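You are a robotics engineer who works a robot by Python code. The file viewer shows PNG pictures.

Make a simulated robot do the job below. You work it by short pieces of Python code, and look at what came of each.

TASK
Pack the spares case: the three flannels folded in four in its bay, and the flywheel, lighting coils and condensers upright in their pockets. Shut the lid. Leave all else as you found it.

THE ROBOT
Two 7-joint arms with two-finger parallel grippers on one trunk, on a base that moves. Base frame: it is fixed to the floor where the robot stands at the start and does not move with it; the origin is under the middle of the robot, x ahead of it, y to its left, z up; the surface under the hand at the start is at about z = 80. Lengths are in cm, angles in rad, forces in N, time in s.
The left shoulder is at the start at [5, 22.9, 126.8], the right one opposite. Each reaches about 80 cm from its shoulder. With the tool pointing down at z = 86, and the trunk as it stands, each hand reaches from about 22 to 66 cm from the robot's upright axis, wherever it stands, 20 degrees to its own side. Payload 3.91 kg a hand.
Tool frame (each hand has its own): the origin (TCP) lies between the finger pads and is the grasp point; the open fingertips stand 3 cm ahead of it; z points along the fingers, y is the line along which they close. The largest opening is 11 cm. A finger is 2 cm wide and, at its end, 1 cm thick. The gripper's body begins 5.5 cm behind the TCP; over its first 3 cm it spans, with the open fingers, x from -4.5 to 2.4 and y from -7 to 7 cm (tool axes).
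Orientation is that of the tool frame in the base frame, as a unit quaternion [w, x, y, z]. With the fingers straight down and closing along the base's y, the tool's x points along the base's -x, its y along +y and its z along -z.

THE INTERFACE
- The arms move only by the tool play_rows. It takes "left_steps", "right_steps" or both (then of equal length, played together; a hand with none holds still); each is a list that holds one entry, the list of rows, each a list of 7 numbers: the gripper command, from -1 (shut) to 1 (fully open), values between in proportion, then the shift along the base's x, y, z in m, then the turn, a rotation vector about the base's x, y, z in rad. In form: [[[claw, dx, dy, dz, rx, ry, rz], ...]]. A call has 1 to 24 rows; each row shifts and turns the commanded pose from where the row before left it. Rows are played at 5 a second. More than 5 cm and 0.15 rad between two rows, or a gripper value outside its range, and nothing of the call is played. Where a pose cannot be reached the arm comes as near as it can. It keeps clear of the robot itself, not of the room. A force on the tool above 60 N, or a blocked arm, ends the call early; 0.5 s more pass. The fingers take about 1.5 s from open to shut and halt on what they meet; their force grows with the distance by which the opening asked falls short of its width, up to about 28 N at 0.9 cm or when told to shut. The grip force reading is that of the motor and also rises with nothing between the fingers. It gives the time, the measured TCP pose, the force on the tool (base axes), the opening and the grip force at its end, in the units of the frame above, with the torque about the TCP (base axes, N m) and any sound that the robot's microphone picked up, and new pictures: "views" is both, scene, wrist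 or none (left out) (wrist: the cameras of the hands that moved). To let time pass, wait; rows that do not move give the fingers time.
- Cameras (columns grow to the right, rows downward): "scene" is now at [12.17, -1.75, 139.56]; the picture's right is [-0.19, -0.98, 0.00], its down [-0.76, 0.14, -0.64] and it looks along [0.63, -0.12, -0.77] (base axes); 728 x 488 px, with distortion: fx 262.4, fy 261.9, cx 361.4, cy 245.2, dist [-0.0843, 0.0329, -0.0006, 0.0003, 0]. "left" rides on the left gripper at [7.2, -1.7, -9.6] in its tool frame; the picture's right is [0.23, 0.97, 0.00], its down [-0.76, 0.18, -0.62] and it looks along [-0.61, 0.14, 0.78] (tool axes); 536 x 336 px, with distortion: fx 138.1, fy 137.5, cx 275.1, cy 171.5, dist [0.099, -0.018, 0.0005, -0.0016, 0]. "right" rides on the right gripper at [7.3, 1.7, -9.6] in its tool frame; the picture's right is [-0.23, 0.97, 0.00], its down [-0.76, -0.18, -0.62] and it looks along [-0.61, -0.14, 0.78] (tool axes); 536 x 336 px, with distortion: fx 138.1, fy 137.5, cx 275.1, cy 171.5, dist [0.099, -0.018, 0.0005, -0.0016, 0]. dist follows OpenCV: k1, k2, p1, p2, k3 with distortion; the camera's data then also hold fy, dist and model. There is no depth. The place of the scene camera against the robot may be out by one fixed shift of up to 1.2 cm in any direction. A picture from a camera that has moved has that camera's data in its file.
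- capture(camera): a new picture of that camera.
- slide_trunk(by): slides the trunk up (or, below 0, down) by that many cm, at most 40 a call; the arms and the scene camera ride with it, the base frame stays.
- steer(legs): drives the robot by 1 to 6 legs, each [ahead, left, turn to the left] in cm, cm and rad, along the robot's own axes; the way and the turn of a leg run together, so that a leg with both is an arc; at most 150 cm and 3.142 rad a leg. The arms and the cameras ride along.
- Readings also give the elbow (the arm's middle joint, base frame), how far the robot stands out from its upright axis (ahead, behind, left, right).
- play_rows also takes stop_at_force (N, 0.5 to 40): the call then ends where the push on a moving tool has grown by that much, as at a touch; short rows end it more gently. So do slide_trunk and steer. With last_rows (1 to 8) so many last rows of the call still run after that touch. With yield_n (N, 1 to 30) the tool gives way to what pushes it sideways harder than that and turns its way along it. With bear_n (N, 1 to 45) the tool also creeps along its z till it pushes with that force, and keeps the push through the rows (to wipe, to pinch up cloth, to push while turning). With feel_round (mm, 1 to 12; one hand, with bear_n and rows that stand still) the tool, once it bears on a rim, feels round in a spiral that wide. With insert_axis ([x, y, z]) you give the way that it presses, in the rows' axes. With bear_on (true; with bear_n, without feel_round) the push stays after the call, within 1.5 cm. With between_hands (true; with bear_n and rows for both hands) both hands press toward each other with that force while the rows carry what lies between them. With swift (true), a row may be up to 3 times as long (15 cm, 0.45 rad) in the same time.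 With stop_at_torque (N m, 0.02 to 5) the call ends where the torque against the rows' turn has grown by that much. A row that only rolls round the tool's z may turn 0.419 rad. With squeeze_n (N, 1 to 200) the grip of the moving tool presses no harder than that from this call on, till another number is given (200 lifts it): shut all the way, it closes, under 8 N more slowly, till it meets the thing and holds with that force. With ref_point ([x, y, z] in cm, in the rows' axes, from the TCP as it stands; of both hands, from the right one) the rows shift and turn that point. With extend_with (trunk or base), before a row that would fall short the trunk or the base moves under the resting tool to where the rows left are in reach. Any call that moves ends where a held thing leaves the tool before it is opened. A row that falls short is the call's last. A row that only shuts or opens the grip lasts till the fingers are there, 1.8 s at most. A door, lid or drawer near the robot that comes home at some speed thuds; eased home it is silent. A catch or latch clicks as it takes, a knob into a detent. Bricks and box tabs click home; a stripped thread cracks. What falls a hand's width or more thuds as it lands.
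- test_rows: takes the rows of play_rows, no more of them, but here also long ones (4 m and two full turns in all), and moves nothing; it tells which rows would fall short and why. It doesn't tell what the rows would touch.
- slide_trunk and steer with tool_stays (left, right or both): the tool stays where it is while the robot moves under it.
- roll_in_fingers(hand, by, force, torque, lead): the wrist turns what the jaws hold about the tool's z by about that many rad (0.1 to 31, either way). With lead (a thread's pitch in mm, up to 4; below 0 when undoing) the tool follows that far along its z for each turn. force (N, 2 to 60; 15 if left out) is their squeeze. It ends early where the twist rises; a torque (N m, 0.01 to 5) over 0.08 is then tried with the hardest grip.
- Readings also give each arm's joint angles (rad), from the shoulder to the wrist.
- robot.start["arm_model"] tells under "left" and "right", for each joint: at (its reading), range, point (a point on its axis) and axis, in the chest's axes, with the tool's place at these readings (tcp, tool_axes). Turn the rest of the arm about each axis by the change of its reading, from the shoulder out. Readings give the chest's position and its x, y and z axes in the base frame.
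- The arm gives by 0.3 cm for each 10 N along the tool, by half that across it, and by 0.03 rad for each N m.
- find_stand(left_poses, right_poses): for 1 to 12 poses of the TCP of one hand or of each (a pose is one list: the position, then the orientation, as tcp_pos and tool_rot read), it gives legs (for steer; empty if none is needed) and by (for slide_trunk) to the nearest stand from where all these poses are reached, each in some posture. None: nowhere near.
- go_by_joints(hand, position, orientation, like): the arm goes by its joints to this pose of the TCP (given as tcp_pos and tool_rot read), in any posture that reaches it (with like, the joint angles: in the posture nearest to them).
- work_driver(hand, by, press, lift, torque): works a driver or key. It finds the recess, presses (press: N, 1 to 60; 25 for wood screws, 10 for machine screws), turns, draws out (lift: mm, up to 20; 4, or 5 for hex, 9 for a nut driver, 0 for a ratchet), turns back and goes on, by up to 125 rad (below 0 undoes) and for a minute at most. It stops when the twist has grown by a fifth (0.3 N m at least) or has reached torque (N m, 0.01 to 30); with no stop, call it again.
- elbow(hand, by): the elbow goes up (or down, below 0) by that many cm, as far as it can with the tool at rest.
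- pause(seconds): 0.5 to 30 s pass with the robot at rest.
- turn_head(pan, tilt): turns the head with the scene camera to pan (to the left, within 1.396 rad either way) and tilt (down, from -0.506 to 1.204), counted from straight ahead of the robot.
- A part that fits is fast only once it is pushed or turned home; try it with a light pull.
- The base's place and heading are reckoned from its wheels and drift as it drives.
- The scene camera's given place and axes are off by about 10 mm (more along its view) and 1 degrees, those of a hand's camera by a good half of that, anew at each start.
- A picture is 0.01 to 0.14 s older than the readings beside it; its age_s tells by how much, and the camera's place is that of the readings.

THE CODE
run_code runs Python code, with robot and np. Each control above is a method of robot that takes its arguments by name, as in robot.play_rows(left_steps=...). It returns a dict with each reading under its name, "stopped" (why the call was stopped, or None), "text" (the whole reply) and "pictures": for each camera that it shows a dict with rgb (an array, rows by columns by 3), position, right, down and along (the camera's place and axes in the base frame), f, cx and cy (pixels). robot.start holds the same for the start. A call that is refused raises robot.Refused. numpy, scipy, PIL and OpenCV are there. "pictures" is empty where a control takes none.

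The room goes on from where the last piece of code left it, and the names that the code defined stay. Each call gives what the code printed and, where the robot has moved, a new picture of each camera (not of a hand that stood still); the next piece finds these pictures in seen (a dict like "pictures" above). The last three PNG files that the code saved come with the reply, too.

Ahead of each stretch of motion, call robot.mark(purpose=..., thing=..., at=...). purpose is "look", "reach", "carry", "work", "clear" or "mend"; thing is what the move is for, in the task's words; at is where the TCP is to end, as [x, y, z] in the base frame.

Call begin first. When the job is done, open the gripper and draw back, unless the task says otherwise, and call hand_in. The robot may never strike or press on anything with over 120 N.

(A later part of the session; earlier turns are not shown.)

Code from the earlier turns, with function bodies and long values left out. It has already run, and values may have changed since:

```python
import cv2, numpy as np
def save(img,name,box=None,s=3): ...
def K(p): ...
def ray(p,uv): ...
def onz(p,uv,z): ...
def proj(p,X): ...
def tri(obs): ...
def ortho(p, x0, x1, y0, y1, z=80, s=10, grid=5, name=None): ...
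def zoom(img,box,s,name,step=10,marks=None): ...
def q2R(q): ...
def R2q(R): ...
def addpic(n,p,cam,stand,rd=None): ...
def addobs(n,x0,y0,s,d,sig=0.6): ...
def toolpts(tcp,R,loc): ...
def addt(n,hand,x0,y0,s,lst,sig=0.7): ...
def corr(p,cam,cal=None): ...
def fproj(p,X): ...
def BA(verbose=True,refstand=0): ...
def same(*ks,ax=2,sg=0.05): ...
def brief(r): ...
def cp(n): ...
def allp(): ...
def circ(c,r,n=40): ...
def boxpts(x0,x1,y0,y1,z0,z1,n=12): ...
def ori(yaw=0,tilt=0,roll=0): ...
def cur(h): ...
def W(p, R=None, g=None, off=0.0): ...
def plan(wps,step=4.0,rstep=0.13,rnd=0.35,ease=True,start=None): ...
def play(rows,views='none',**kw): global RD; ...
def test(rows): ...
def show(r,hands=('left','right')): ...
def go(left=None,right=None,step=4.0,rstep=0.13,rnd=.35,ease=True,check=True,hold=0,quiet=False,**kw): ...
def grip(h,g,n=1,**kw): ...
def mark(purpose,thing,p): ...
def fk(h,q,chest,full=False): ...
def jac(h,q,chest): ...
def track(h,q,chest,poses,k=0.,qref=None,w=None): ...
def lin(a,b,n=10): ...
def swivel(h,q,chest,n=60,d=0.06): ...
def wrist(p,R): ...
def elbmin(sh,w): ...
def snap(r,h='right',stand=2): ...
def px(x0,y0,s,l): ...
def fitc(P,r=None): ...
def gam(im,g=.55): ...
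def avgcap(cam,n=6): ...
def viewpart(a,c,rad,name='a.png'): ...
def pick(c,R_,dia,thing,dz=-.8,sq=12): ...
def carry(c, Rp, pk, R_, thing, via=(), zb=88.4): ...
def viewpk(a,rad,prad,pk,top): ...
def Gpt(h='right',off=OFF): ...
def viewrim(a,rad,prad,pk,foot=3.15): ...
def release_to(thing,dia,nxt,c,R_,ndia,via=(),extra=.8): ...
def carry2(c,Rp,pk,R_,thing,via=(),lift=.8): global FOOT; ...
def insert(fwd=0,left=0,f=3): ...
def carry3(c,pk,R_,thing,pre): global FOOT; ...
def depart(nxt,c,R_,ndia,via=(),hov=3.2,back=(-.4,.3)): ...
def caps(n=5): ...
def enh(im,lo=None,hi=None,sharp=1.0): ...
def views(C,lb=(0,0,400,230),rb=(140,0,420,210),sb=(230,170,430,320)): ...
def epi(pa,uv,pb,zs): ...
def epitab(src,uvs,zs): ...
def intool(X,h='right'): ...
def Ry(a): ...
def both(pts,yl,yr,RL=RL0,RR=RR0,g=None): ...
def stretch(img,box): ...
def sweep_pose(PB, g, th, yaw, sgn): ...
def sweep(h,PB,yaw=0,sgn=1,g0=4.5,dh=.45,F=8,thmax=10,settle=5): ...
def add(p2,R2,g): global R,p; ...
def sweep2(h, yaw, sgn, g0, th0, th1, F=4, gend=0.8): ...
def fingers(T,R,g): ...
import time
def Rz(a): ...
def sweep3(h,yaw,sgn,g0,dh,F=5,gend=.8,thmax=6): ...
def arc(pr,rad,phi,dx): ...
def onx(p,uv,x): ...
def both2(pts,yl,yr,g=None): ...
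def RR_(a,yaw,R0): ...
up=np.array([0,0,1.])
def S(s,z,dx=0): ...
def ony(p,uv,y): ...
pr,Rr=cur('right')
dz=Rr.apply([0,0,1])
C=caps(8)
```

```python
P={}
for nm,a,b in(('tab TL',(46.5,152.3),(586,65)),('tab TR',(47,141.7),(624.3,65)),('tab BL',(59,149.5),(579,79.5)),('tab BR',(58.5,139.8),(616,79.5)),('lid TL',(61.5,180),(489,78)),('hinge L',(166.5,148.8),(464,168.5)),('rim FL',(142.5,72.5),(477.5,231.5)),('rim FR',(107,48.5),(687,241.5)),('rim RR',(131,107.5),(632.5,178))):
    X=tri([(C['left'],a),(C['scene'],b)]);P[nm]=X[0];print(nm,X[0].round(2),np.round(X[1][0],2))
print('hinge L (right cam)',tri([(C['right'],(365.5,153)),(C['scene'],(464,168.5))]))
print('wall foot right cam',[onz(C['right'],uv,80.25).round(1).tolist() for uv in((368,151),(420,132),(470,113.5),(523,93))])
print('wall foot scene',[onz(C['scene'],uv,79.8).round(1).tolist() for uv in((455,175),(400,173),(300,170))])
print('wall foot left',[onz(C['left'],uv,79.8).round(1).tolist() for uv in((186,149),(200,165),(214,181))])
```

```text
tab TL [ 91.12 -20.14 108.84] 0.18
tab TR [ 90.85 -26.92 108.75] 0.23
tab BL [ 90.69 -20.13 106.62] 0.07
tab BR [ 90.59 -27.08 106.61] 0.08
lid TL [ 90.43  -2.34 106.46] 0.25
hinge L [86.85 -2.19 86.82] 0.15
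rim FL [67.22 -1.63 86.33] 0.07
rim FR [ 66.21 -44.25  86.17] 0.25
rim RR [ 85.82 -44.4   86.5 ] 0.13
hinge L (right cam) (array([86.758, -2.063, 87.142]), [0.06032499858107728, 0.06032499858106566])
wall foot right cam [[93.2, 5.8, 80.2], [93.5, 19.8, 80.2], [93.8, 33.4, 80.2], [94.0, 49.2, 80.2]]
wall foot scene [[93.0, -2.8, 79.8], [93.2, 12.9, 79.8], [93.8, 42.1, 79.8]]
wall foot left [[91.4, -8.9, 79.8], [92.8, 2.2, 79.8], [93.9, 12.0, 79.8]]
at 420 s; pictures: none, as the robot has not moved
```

```python
YL=-1.1   # the case's turn about z
H=np.array([86.35,-23.4,87.0])
ex=Rz(YL).apply([1,0,0])
def lidpt(r_,n_,th):
    t=np.radians(th);return H+r_*(-np.cos(t)*ex+np.sin(t)*up)+n_*(np.sin(t)*ex+np.cos(t)*up)
print(lidpt(22.55,.55,100.2),lidpt(20,0,100.2))
def phi(th): return 30+(100.2-th)/100.2*30
QO=2.2
arcw=[W(lidpt(22.05,.4,th),ori(YL,phi(th)),0,QO) for th in np.linspace(100.2,0,11)]
Rq=ori(YL,30);dq=Rq.apply([0,0,1]);Q0=lidpt(22.05,.4,100.2)
app=[W((78.5,-21.5,106),ori(YL,12,8),5,3),W(Q0-7*dq+[-1.5,0,-1.2],ori(YL,27),9,QO),W(Q0-3.5*dq,Rq,9,QO)]
rows,end=plan({'right':app+arcw},12.0,0.4,.0,False)
print(len(rows['right']))
print(robot.test_rows(right_steps=[rows['right']])['text'][:600])
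S0=np.array([26.6,-3,126.8])
for p,R,g in arcw:
    wr=p-19*R.apply([0,0,1]);D=np.linalg.norm(wr-S0);a=(33**2-29.5**2+D*D)/(2*D);rad=np.sqrt(33**2-a*a);n=(wr-S0)/D
    print(p.round(1),wr.round(1),round(D,1),'worst elbow y',round(S0[1]+a*n[1]-rad*np.sqrt(1-n[1]**2),1))
```

```text
[ 90.884 -23.487 109.096] [ 89.891 -23.468 106.684]
14
every row is in reach
[ 89.5 -23.5 110.5] [ 80.  -23.3 127. ] 57.2 worst elbow y -25.6
[ 85.6 -23.4 110.9] [ 75.3 -23.2 126.8] 52.7 worst elbow y -29.4
[ 81.7 -23.3 110.6] [ 70.5 -23.1 125.9] 48.3 worst elbow y -32.0
[ 77.9 -23.2 109.6] [ 65.9 -23.  124.3] 44.2 worst elbow y -33.8
[ 74.2 -23.2 108. ] [ 61.5 -22.9 122.1] 40.5 worst elbow y -34.9
[ 71.  -23.1 105.7] [ 57.5 -22.8 119.2] 37.5 worst elbow y -35.6
[ 68.1 -23.  103. ] [ 54.  -22.8 115.7] 35.6 worst elbow y -35.9
[ 65.8 -23.   99.8] [ 51.  -22.7 111.7] 34.8 worst elbow y -35.9
[ 64.  -23.   96.2] [ 48.6 -22.7 107.4] 35.3 worst elbow y -35.9
[ 62.9 -22.9  92.4] [ 46.9 -22.6 102.8] 37.1 worst elbow y -35.6
[ 62.4 -22.9  88.5] [ 45.9 -22.6  98. ] 39.9 worst elbow y -35.0
at 420 s; pictures: scene
```

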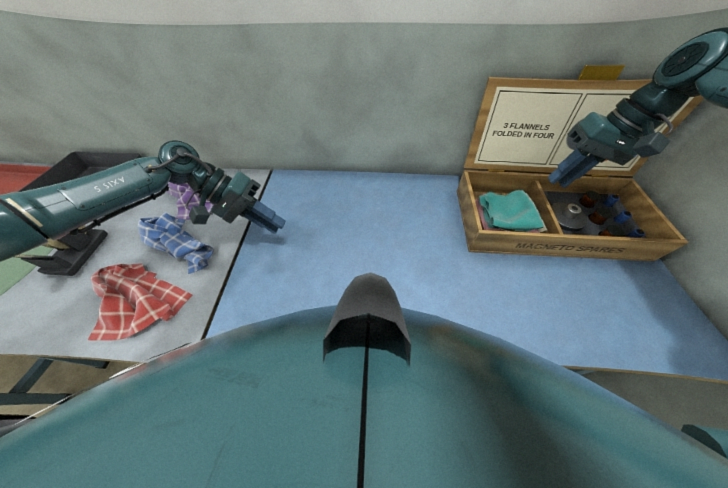

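```python
zoom(gam(enh(C['right']['rgb'],sharp=.5),.6),(0,30,260,240),5,'a.png',20)
mark('reach','lid',Q0-QO*dq)
r=go(right=app,step=3.5)
C=caps(6)
zoom(gam(enh(C['right']['rgb'],sharp=.5),.8),(190,70,370,200),7,'b.png',10)
zoom(gam(enh(C['scene']['rgb'],sharp=.5),.8),(530,10,690,110),8,'c.png',10);
```

```text
t 422.4 stopped None
  right [87.77, -23.46, 113.57] [0.257, 0.01, 0.966, 0.0] F [-2.0, -1.6, -0.8] gap 9.04 g 0.0 elb [49.3, -23.52, 122.21] q [ 1.8   0.78 -1.52  0.86  1.51 -1.32  0.09]
   right joints allow a turn about the tool's z of: [2.793, -2.967] | stands out: [69.0, 30.0, 54.0, 50.0] | chest position: [21.62, 19.88, 116.86] | stops so far: 1
at 422 s; pictures: scene, right, a.png, b.png, c.png
```

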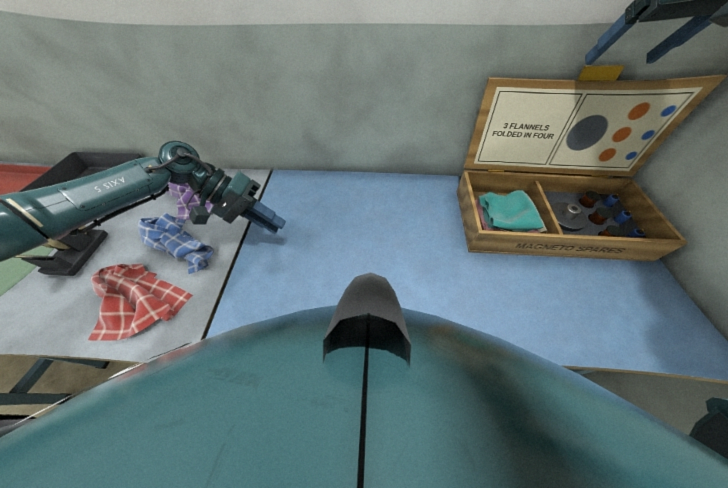

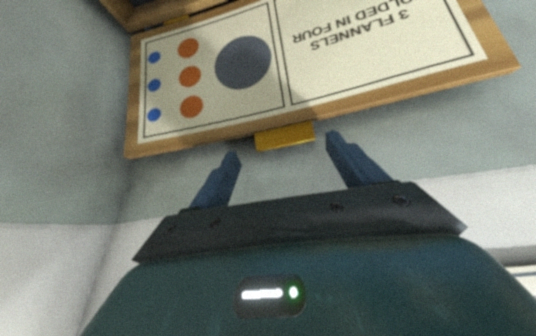

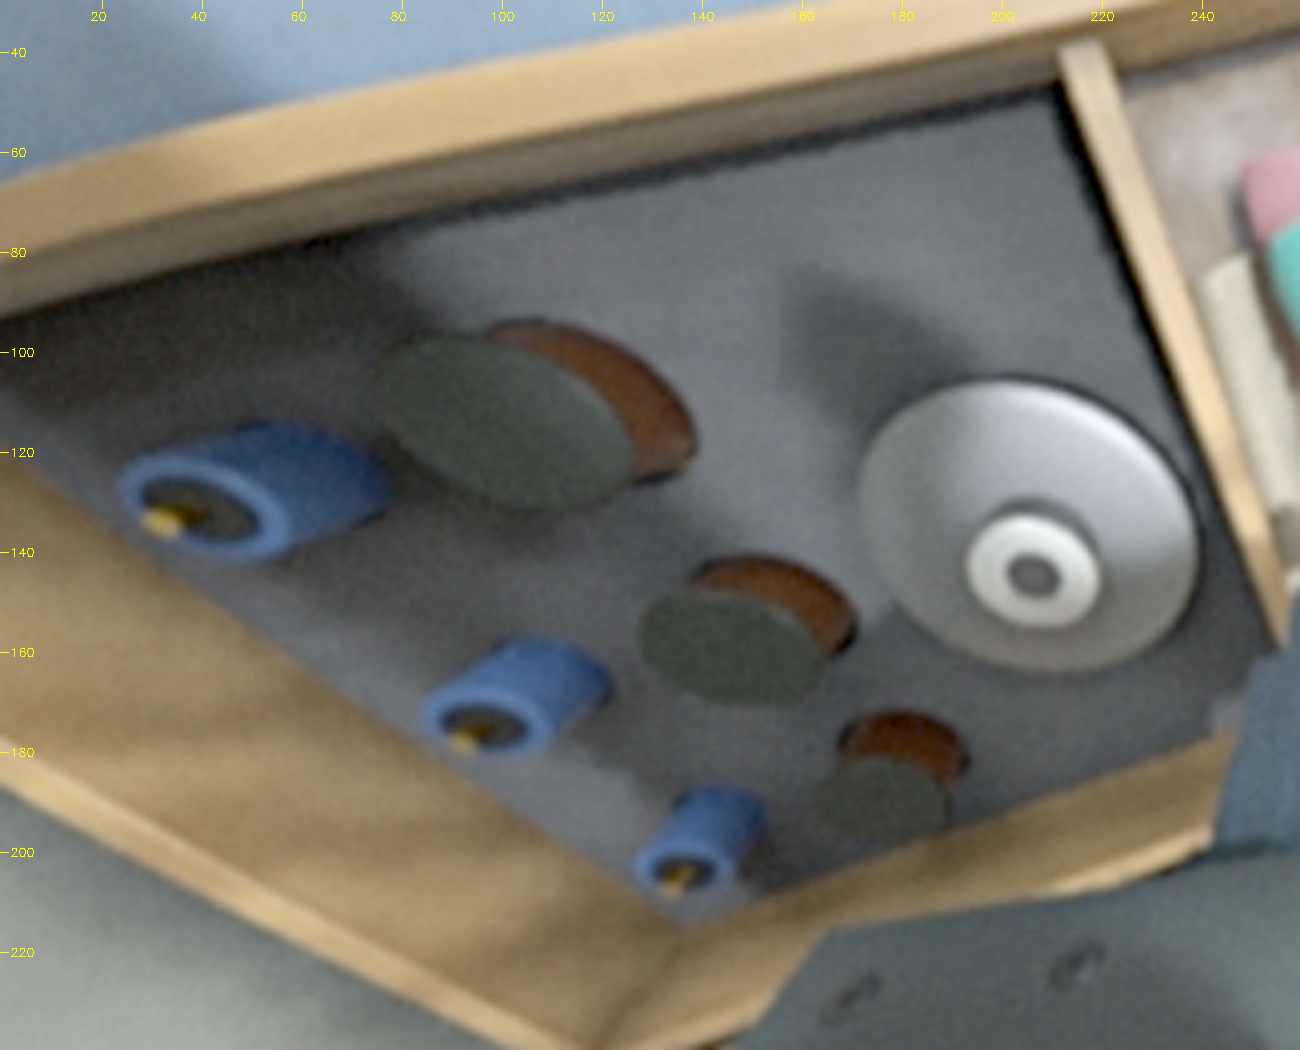

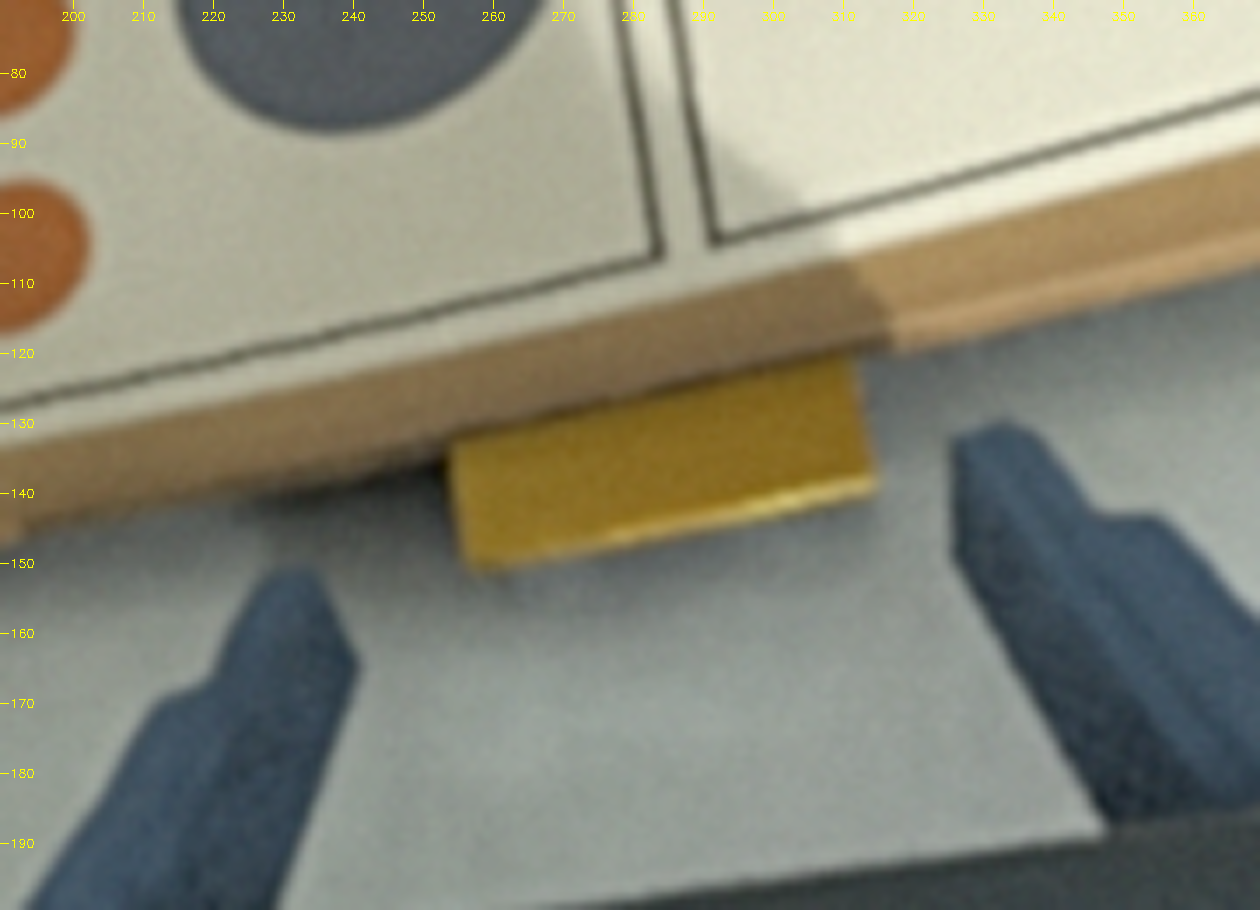

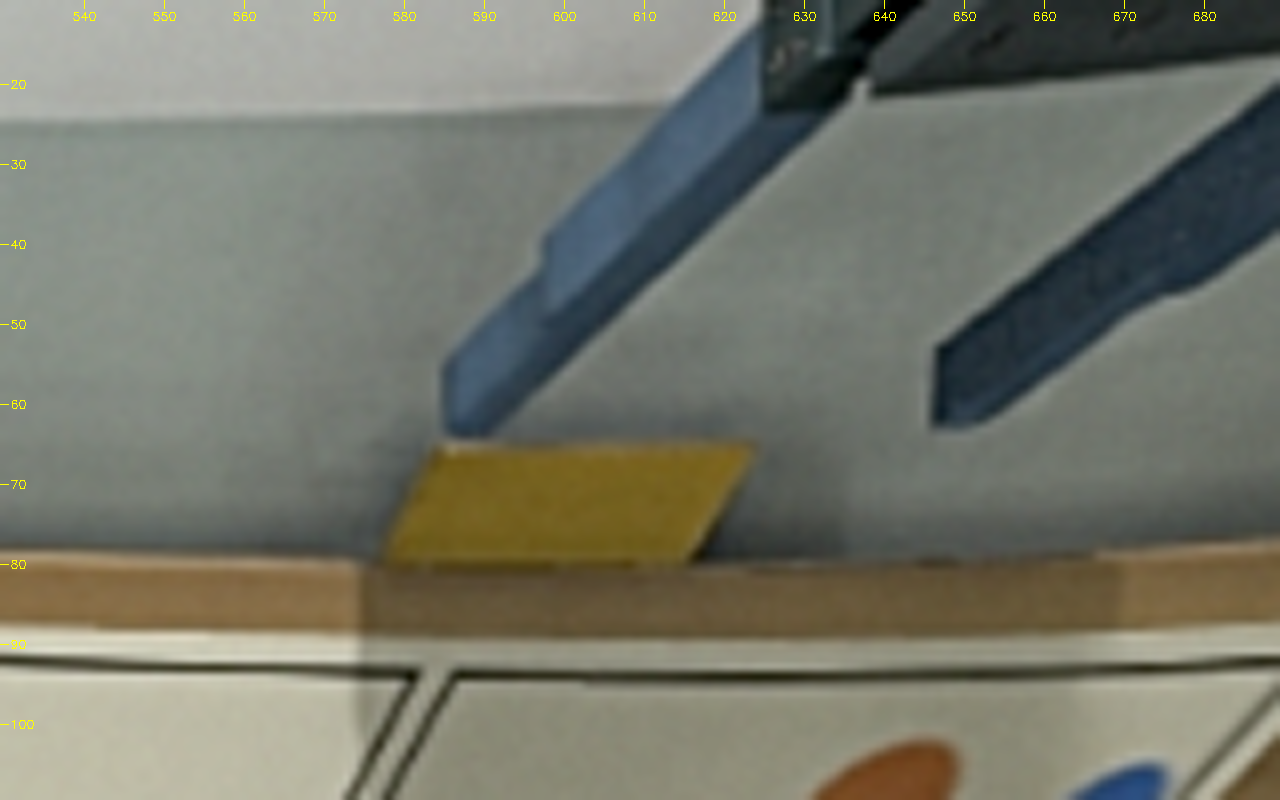

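```python
p,R=cur('right');g=9.04
ref={'Rfront':p+R.apply([1,-g/2,3]),'Rrear':p+R.apply([-1,-g/2,3]),'Lfront':p+R.apply([1,g/2,3]),'Lrear':p+R.apply([-1,g/2,3])}
for k,v in ref.items(): print(k,v.round(2),[np.round(fproj(C[c],v)[0],1).tolist() for c in('right','scene','left')])
print('TL',tri([(C['right'],(314.5,138)),(C['scene'],(585.5,66))]),tri([(C['right'],(314.5,138)),(C['left'],(46.5,152.3))]))
print('TR',tri([(C['right'],(257,150)),(C['scene'],(624,65.5))]),tri([(C['right'],(257,150)),(C['left'],(47,141.7))]))
print('BL',tri([(C['right'],(311,120.5)),(C['scene'],(579,80))]))
print('BR',tri([(C['right'],(254,133.5)),(C['scene'],(616,80))]))
print('finger R front',tri([(C['right'],(234,151.5)),(C['scene'],(646.5,62.5))]))
print('finger R rear',tri([(C['right'],(240.5,164.5)),(C['scene'],(646.5,53))]))
zoom(gam(enh(C['left']['rgb'],sharp=.5),.8),(0,110,90,190),14,'a.png',10);
zoom(gam(enh(C['right']['rgb'],sharp=.5),.8),(90,0,536,240),3,'b.png',20);
```

```text
Rfront [ 88.31 -27.98 110.45] [[233.9, 149.9], [647.8, 60.2], [29.3, 133.7]]
Rrear [ 90.04 -28.01 111.44] [[241.4, 165.4], [647.9, 49.4], [27.7, 140.0]]
Lfront [ 88.48 -18.94 110.49] [[325.6, 130.8], [592.3, 61.6], [26.7, 147.2]]
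Lrear [ 90.22 -18.98 111.49] [[325.5, 149.7], [592.1, 51.3], [25.0, 154.1]]
TL (array([ 90.778, -19.67 , 109.246]), [0.22166832007183124, 0.22166832007184506]) (array([ 91.032, -19.683, 108.921]), [0.37194557400995726, 0.3719455740099255])
TR (array([ 90.733, -26.469, 109.198]), [0.23062331729196678, 0.2306233172919307]) (array([ 90.9  , -26.613, 108.852]), [0.4349310565521083, 0.43493105655210457])
BL (array([ 90.35 , -19.698, 107.072]), [0.29587589412568926, 0.2958758941256676])
BR (array([ 90.4  , -26.654, 106.958]), [0.2758819892335913, 0.2758819892335748])
finger R front (array([ 88.973, -28.473, 110.02 ]), [0.16304705004266892, 0.16304705004264772])
finger R rear (array([ 90.342, -28.373, 110.986]), [0.15471807976793076, 0.15471807976792062])
at 422 s; pictures: a.png, b.png
```

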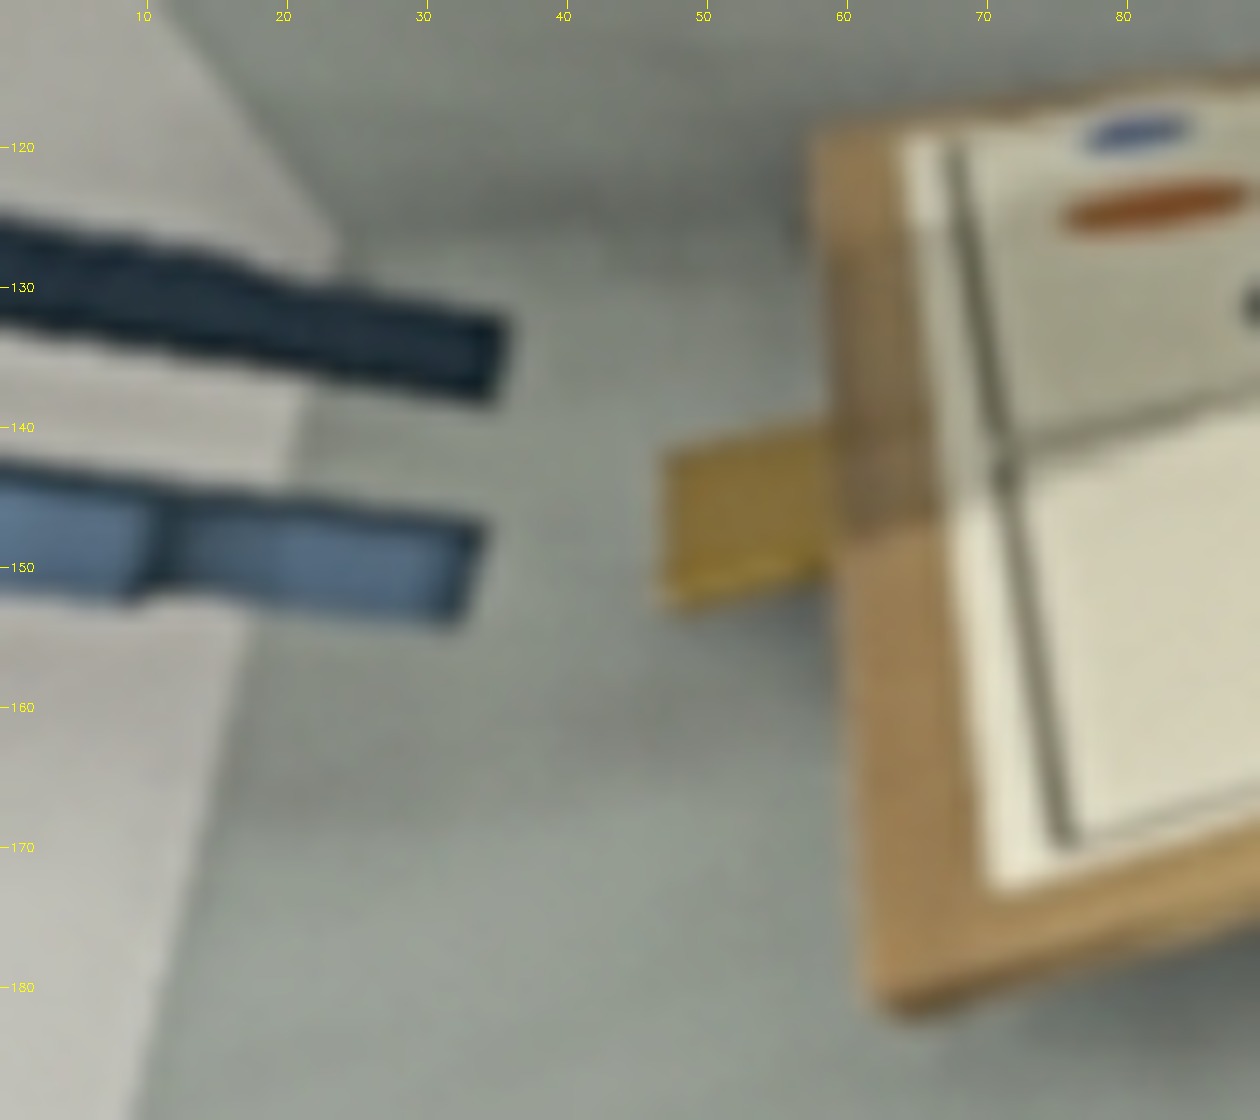

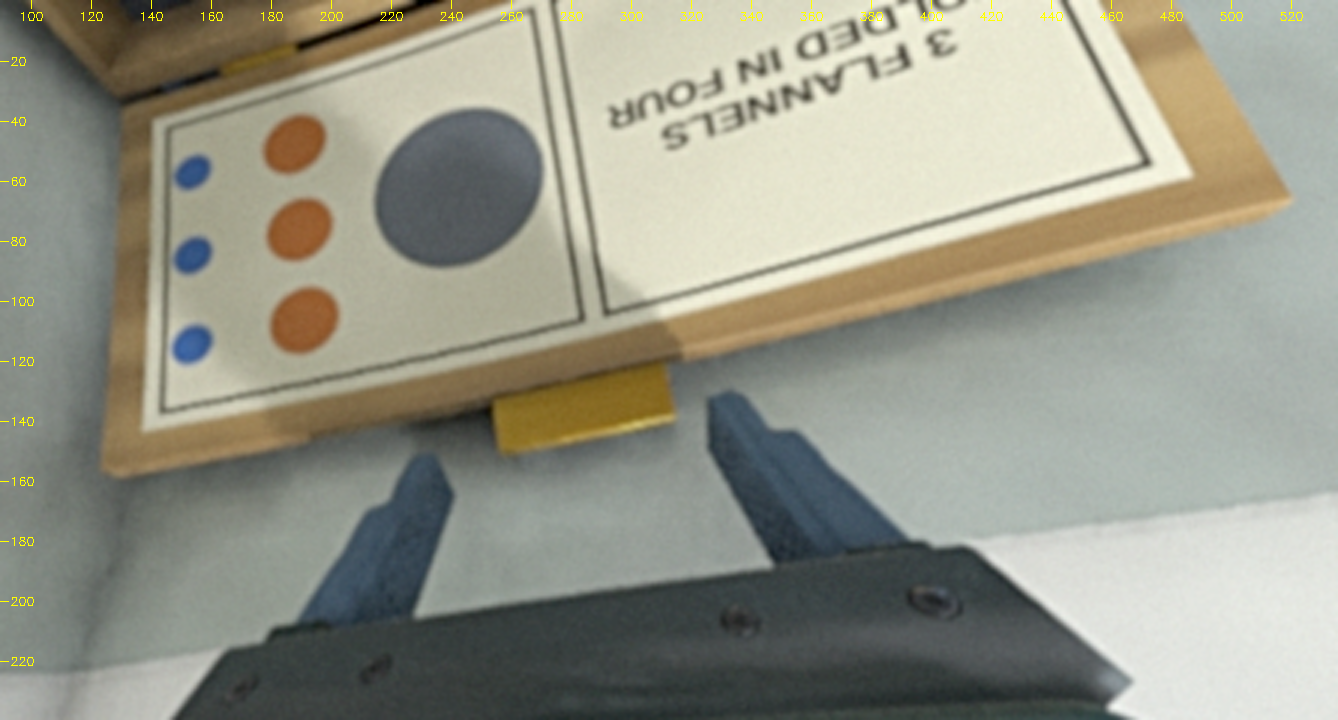

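```python
bs=np.array([-1.35,2.95]);bl=np.array([7.3,-1.0]);br=np.array([-.2,.3])
for nm,a,b,c in(('TL',(314.5,138),(585.5,66),(46.5,152.3)),('TR',(257,150),(624,65.5),(47,141.9)),('BL',(311,120.5),(579,80),(59,149.3)),('BR',(254,133.5),(616,80),(58.5,139.8))):
    A=(C['right'],np.array(a)-br);B=(C['scene'],np.array(b)-bs);L_=(C['left'],np.array(c)-bl)
    print(nm,[ (tri(x)[0].round(2).tolist(),round(max(tri(x)[1]),2)) for x in([A,B],[A,L_],[A,B,L_])])
print('lid top corners',tri([(C['right'],(519,65.5)),(C['scene'],np.array((489,78.5)))]),tri([(C['right'],(123.5,156)),(C['scene'],np.array((725,76)))]))
print('hinge R',tri([(C['right'],(130.5,33.5)),(C['scene'],np.array((632,177)))]))
```

```text
TL [([90.64, -19.62, 109.55], 0.0), ([90.72, -19.58, 109.6], 0.09), ([90.69, -19.6, 109.59], 0.12)]
TR [([90.39, -26.21, 109.6], 0.03), ([90.5, -26.19, 109.63], 0.06), ([90.48, -26.22, 109.61], 0.11)]
BL [([90.16, -19.64, 107.45], 0.08), ([90.31, -19.57, 107.54], 0.1), ([90.26, -19.62, 107.49], 0.18)]
BR [([89.99, -26.35, 107.47], 0.09), ([90.19, -26.26, 107.58], 0.15), ([90.13, -26.34, 107.52], 0.26)]
lid top corners (array([ 90.606,  -2.217, 106.836]), [0.22235159585786737, 0.22235159585787528]) (array([ 90.486, -45.123, 106.269]), [0.06346268332608898, 0.06346268332613536])
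hinge R (array([ 86.375, -44.271,  86.618]), [0.2157359184694922, 0.215735918469513])
at 422 s; pictures: none, as the robot has not moved
```

```python
Q0=np.array([90.55,-22.92,109.12])
mark('reach','lid',Q0-QO*dq)
r=go(right=[W(Q0,Rq,8.6,QO)],step=1.0,stop_at_force=6)
print(r['text'][:400] if r['stopped'] else '')
if not r['stopped']:
    mark('work','lid',cur('right')[0])
    r=grip('right',0,2,squeeze_n=10)
C=caps(6)
zoom(gam(enh(C['right']['rgb'],sharp=.5),.8),(190,70,370,200),7,'b.png',10)
zoom(gam(enh(C['scene']['rgb'],sharp=.5),.8),(530,10,690,110),8,'c.png',10)
zoom(gam(enh(C['left']['rgb'],sharp=.5),.8),(10,115,90,185),14,'a.png',10);
```

```text
t 424.1 stopped None
  right [89.51, -22.88, 111.0] [0.261, 0.008, 0.965, -0.003] F [-1.7, -1.4, -0.6] gap 8.75 g 0.0 elb [50.51, -22.41, 121.11] q [ 1.74  0.74 -1.51  0.8   1.5  -1.25  0.08]
   right joints allow a turn about the tool's z of: [2.793, -2.967] | stands out: [70.0, 30.0, 54.0, 49.0] | chest position: [21.63, 19.89, 116.86] | stops so far: 1

t 425.9 stopped None
  right [89.48, -23.0, 111.01] [0.262, 0.01, 0.965, -0.004] F [-1.0, -3.9, -0.4] gap 7.0 g 7.8 elb [50.51, -22.41, 121.11] q [ 1.74  0.74 -1.51  0.8   1.5  -1.25  0.08]
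   right joints allow a turn about the tool's z of: [2.793, -2.967] | stands out: [70.0, 30.0, 54.0, 49.0] | chest position: [21.62, 19.86, 116.86] | stops so far: 1
at 426 s; pictures: scene, right, b.png, c.png, a.png
```

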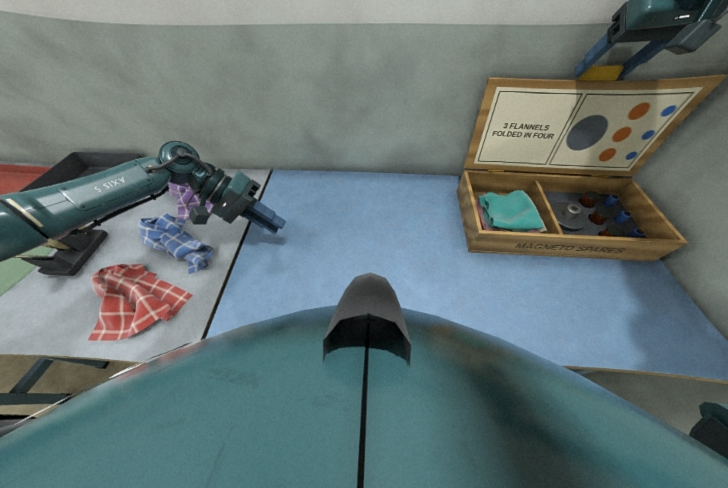

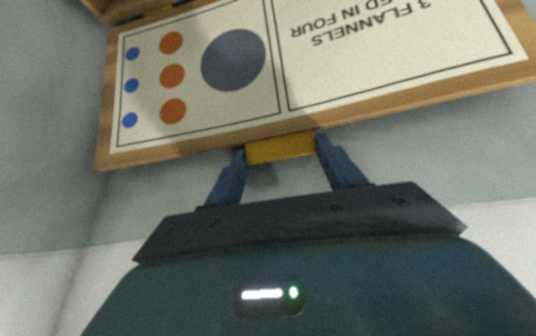

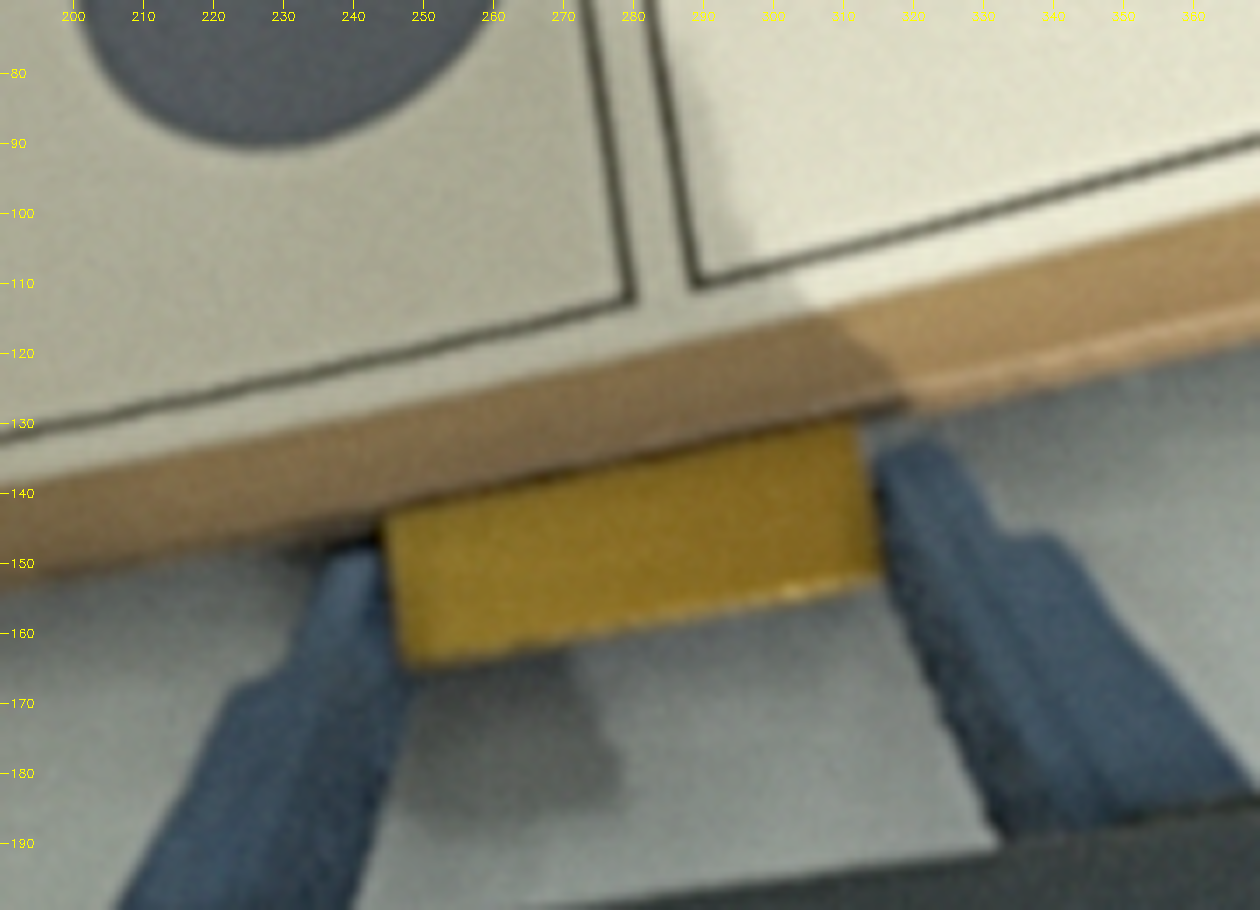

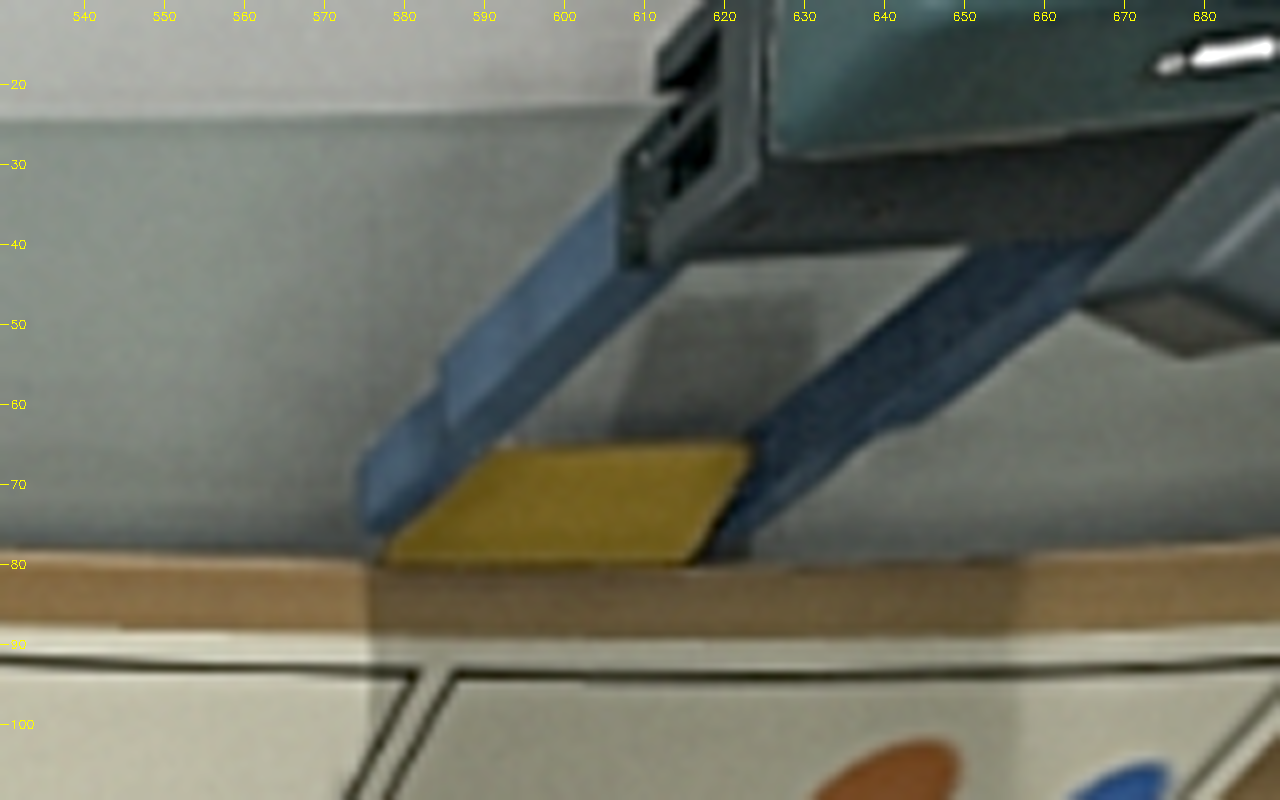

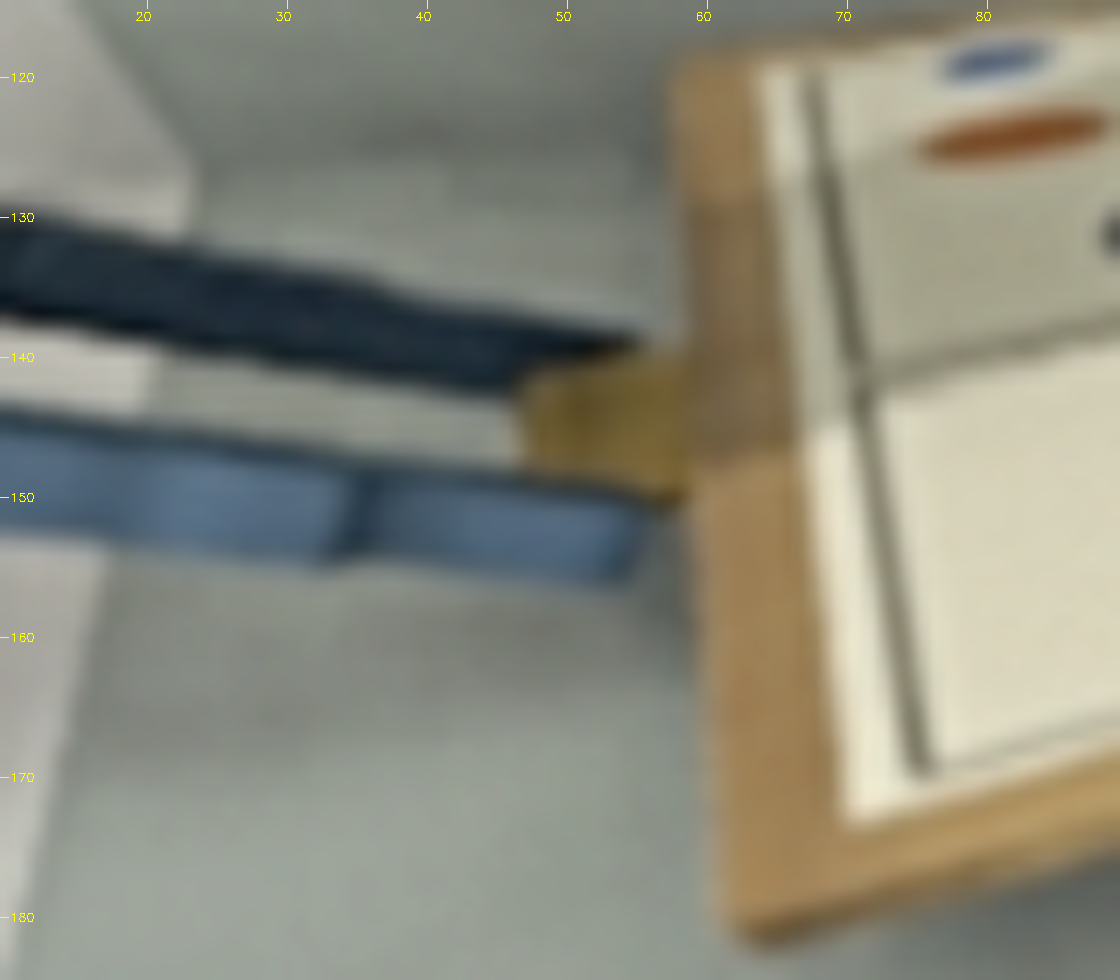

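```python
rQ,nQ=21.95,.8
def offs(th): t=np.radians(th);return rQ*(-np.cos(t)*ex+np.sin(t)*up)+nQ*(np.sin(t)*ex+np.cos(t)*up)
Q0=np.array([90.55,-23.08,109.12])
Hs=Q0-offs(100);He=np.array([86.35,Hs[1]-.1,87.1]);print(Hs,He)
def Qat(th,dr=0): 
    s=np.clip((100-th)/100,0,1);t=np.radians(th);return Hs+(He-Hs)*s+offs(th)+dr*(-np.cos(t)*ex+np.sin(t)*up)
def arcrows(ths,dr=0,ph=phi):
    p,R=cur('right');rows=[]
    for th in ths:
        p2,R2,_=W(Qat(th,dr),ori(YL,ph(th)),0,QO)
        rows.append([-1,*map(float,(p2-p)/100),*map(float,(R2*R.inv()).as_rotvec())]);p,R=p2,R2
    return rows
mark('work','lid',W(Qat(0),ori(YL,60),0,QO)[0])
r=play({'right':arcrows([98,94,89,83,77,71,65,59,54,50])});show(r,['right'])
C=caps(6)
zoom(gam(enh(C['right']['rgb'],sharp=.5),.8),(190,70,370,200),7,'b.png',10)
u0=np.round(fproj(C['left'],Gpt('right',2))[0]).astype(int);print(u0)
zoom(gam(enh(C['left']['rgb'],sharp=.5),.8),(max(0,u0[0]-40),max(0,u0[1]-35),u0[0]+50,u0[1]+35),14,'a.png',10);
```

```text
[ 85.951 -22.992  87.642] [ 86.35  -23.092  87.1  ]
t 428.4 stopped None
  right [70.98, -22.62, 106.3] [0.381, 0.01, 0.925, -0.004] F [-5.0, -3.6, 1.1] gap 6.99 g 8.2 elb [29.99, -33.89, 117.1] q [ 1.66  1.52 -1.56  1.98  1.21 -0.98  0.59]
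   right joints allow a turn about the tool's z of: [2.269, -3.491] | stands out: [52.0, 30.0, 54.0, 60.0] | chest position: [21.58, 19.88, 116.78] | stops so far: 1
[19 73]
at 428 s; pictures: scene, right, b.png, a.png
```

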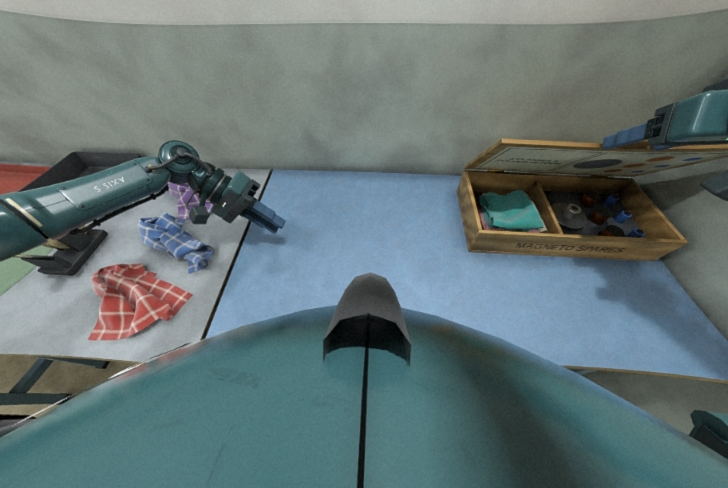

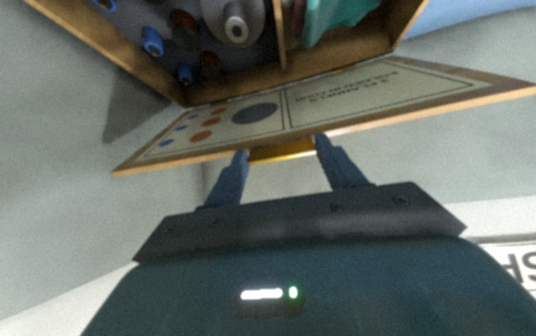

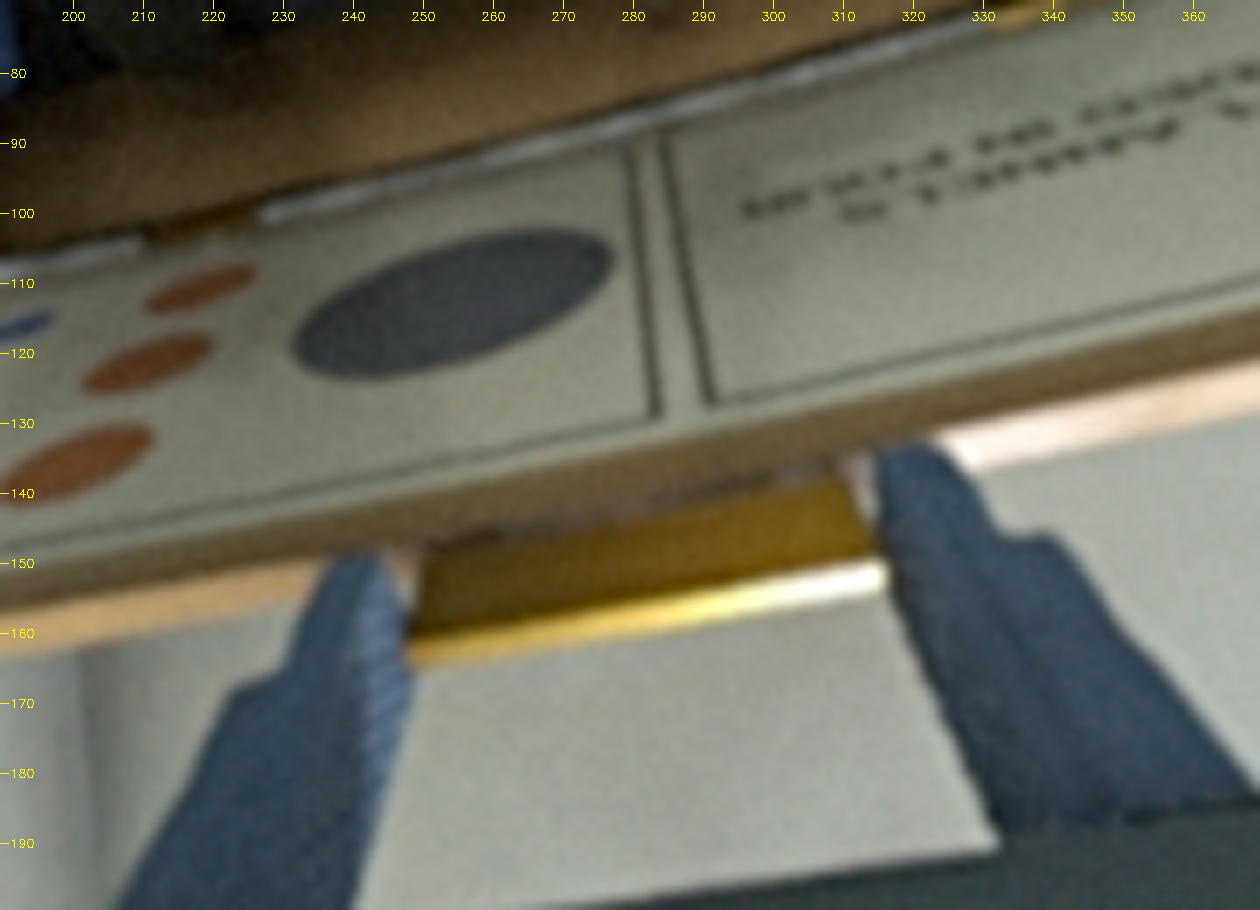

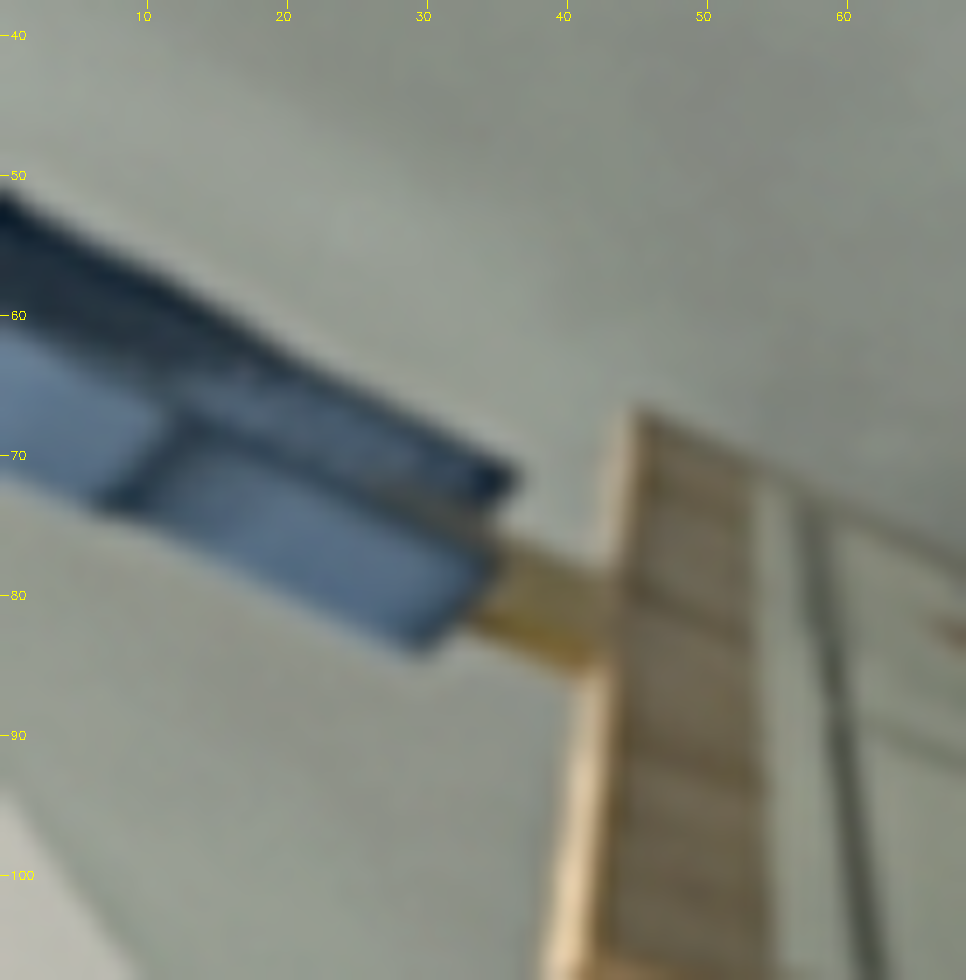

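```python
He[1]-=.15
r=play({'right':arcrows([46,40,34,28,22,16,11,7,5],dr=.08)});show(r,['right'])
if not r['stopped'] and r['right_gripper_opening' if 'right_gripper_opening' in r else [k for k in r if k.startswith('right') and 'open' in k][0]]>6.5:
    r=play({'right':arcrows([4.2,3.4,2.6,1.8,1.2,.6,0,-.6,-1.2,-1.8,-2.4,-3.0],dr=.08,ph=lambda t:phi(5))},stop_at_force=3.5);show(r,['right'])
    print(r['text'][:700])
print(Gpt('right',QO))
C=caps(6)
zoom(gam(enh(C['right']['rgb'],sharp=.5),.8),(100,40,460,220),4,'b.png',20)
zoom(gam(enh(C['scene']['rgb'],sharp=.5),.8),(440,150,728,290),5,'c.png',20)
zoom(gam(enh(C['left']['rgb'],sharp=.5),.8),(80,20,210,165),8,'a.png',10);
```

```text
t 430.7 stopped None
  right [62.66, -22.54, 90.94] [0.488, 0.007, 0.873, -0.003] F [-2.8, 0.5, -2.3] gap 7.0 g 9.0 elb [22.61, -33.81, 115.09] q [ 1.68  1.75 -2.27  2.17 -0.08 -0.47  1.54]
   right joints allow a turn about the tool's z of: [1.745, -4.887] | stands out: [52.0, 30.0, 54.0, 60.0] | chest position: [21.65, 19.9, 116.86] | stops so far: 1
Traceback (most recent call last):
  File "code167", line 3, in <module>
    if not r['stopped'] and r['right_gripper_opening' if 'right_gripper_opening' in r else [k for k in r if k.startswith('right') and 'open' in k][0]]>6.5:
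                                                                                           ~~~~~~~~~~~~~~~~~~~~~~~~~~~~~~~~~~~~~~~~~~~~~~~~~~~~~~~^^^
IndexError: list index out of range
at 431 s; pictures: scene, right
```

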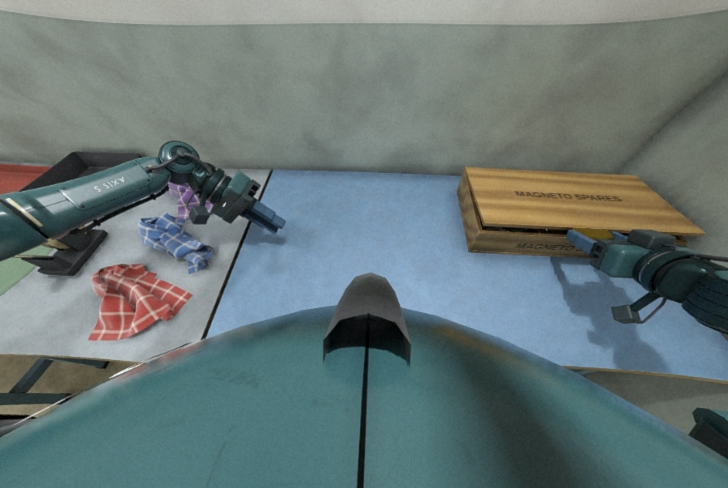

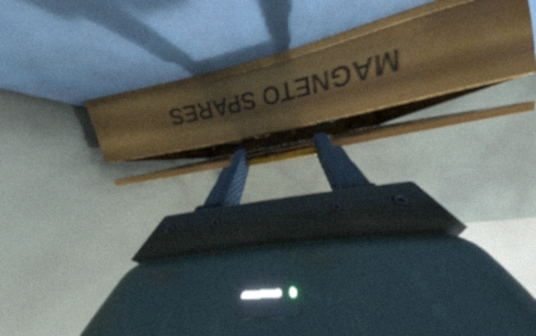

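```python
r=play({'right':arcrows([4.0,3.0,2.2,1.4,.8,.2,-.4,-1.0,-1.6,-2.2,-2.8],dr=.08,ph=lambda t:phi(5))},stop_at_force=3.5);show(r,['right'])
print(r['text'][:500])
print(Gpt('right',QO))
C=caps(6)
zoom(gam(enh(C['right']['rgb'],sharp=.5),.8),(60,40,536,220),3,'b.png',20)
zoom(gam(enh(C['scene']['rgb'],sharp=.5),.8),(440,150,728,290),5,'c.png',20)
zoom(gam(enh(C['left']['rgb'],sharp=.5),.8),(80,20,210,165),8,'a.png',10);
```

```text
t 433.2 stopped stopped in row 10 (right hand): the force on the tool changed by as much as was asked; the commanded pose now lies on the row's line, as far along as the tool got
  right [62.42, -22.63, 88.56] [0.492, 0.006, 0.87, -0.004] F [-3.7, -3.3, -0.6] gap 6.99 g 8.2 elb [24.49, -34.02, 115.68] q [ 1.52  1.69 -2.22  2.13 -0.35 -0.49  1.82]
   right joints allow a turn about the tool's z of: [1.396, -4.887] | stands out: [52.0, 30.0, 54.0, 60.0] | chest position: [21.62, 19.89, 116.79] | stops so far: 1 | stopped in row 10 (right hand): the force on the tool changed by as much as was asked; the commanded pose now lies on the row's line, as far along as the tool got
time: 433.2
left_tcp_pos: [67.89, 42.54, 87.23]
left_tool_rot: [-0.021, 0.047, 0.926, -0.373]
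left_ft_force: [0.9, 0.3, 0.7]
left_ft_torque: [0.04, 0.09, -0.1]
left_finger_gap: 1.89
left_gripper_force: 0.1
left_joint angles: [1.028, 1.002, -1.302, 1.504, -1.066, 1.15, -3.004]
left_elbow: [42.69, 67.81, 107.81]
right_tcp_pos: [62.42, -22.63, 88.56]
right_tool_rot: [0.492, 0.006, 0.87, -0.004]
right_ft_force: [-3.7, -3.3, -0.6]
right_ft_torque: [0.23, -0.39, 0.23]
right_finger_gap: 6.99
right_grip
[ 64.305 -22.658  87.426]
at 433 s; pictures: scene, right, b.png, c.png, a.png
```

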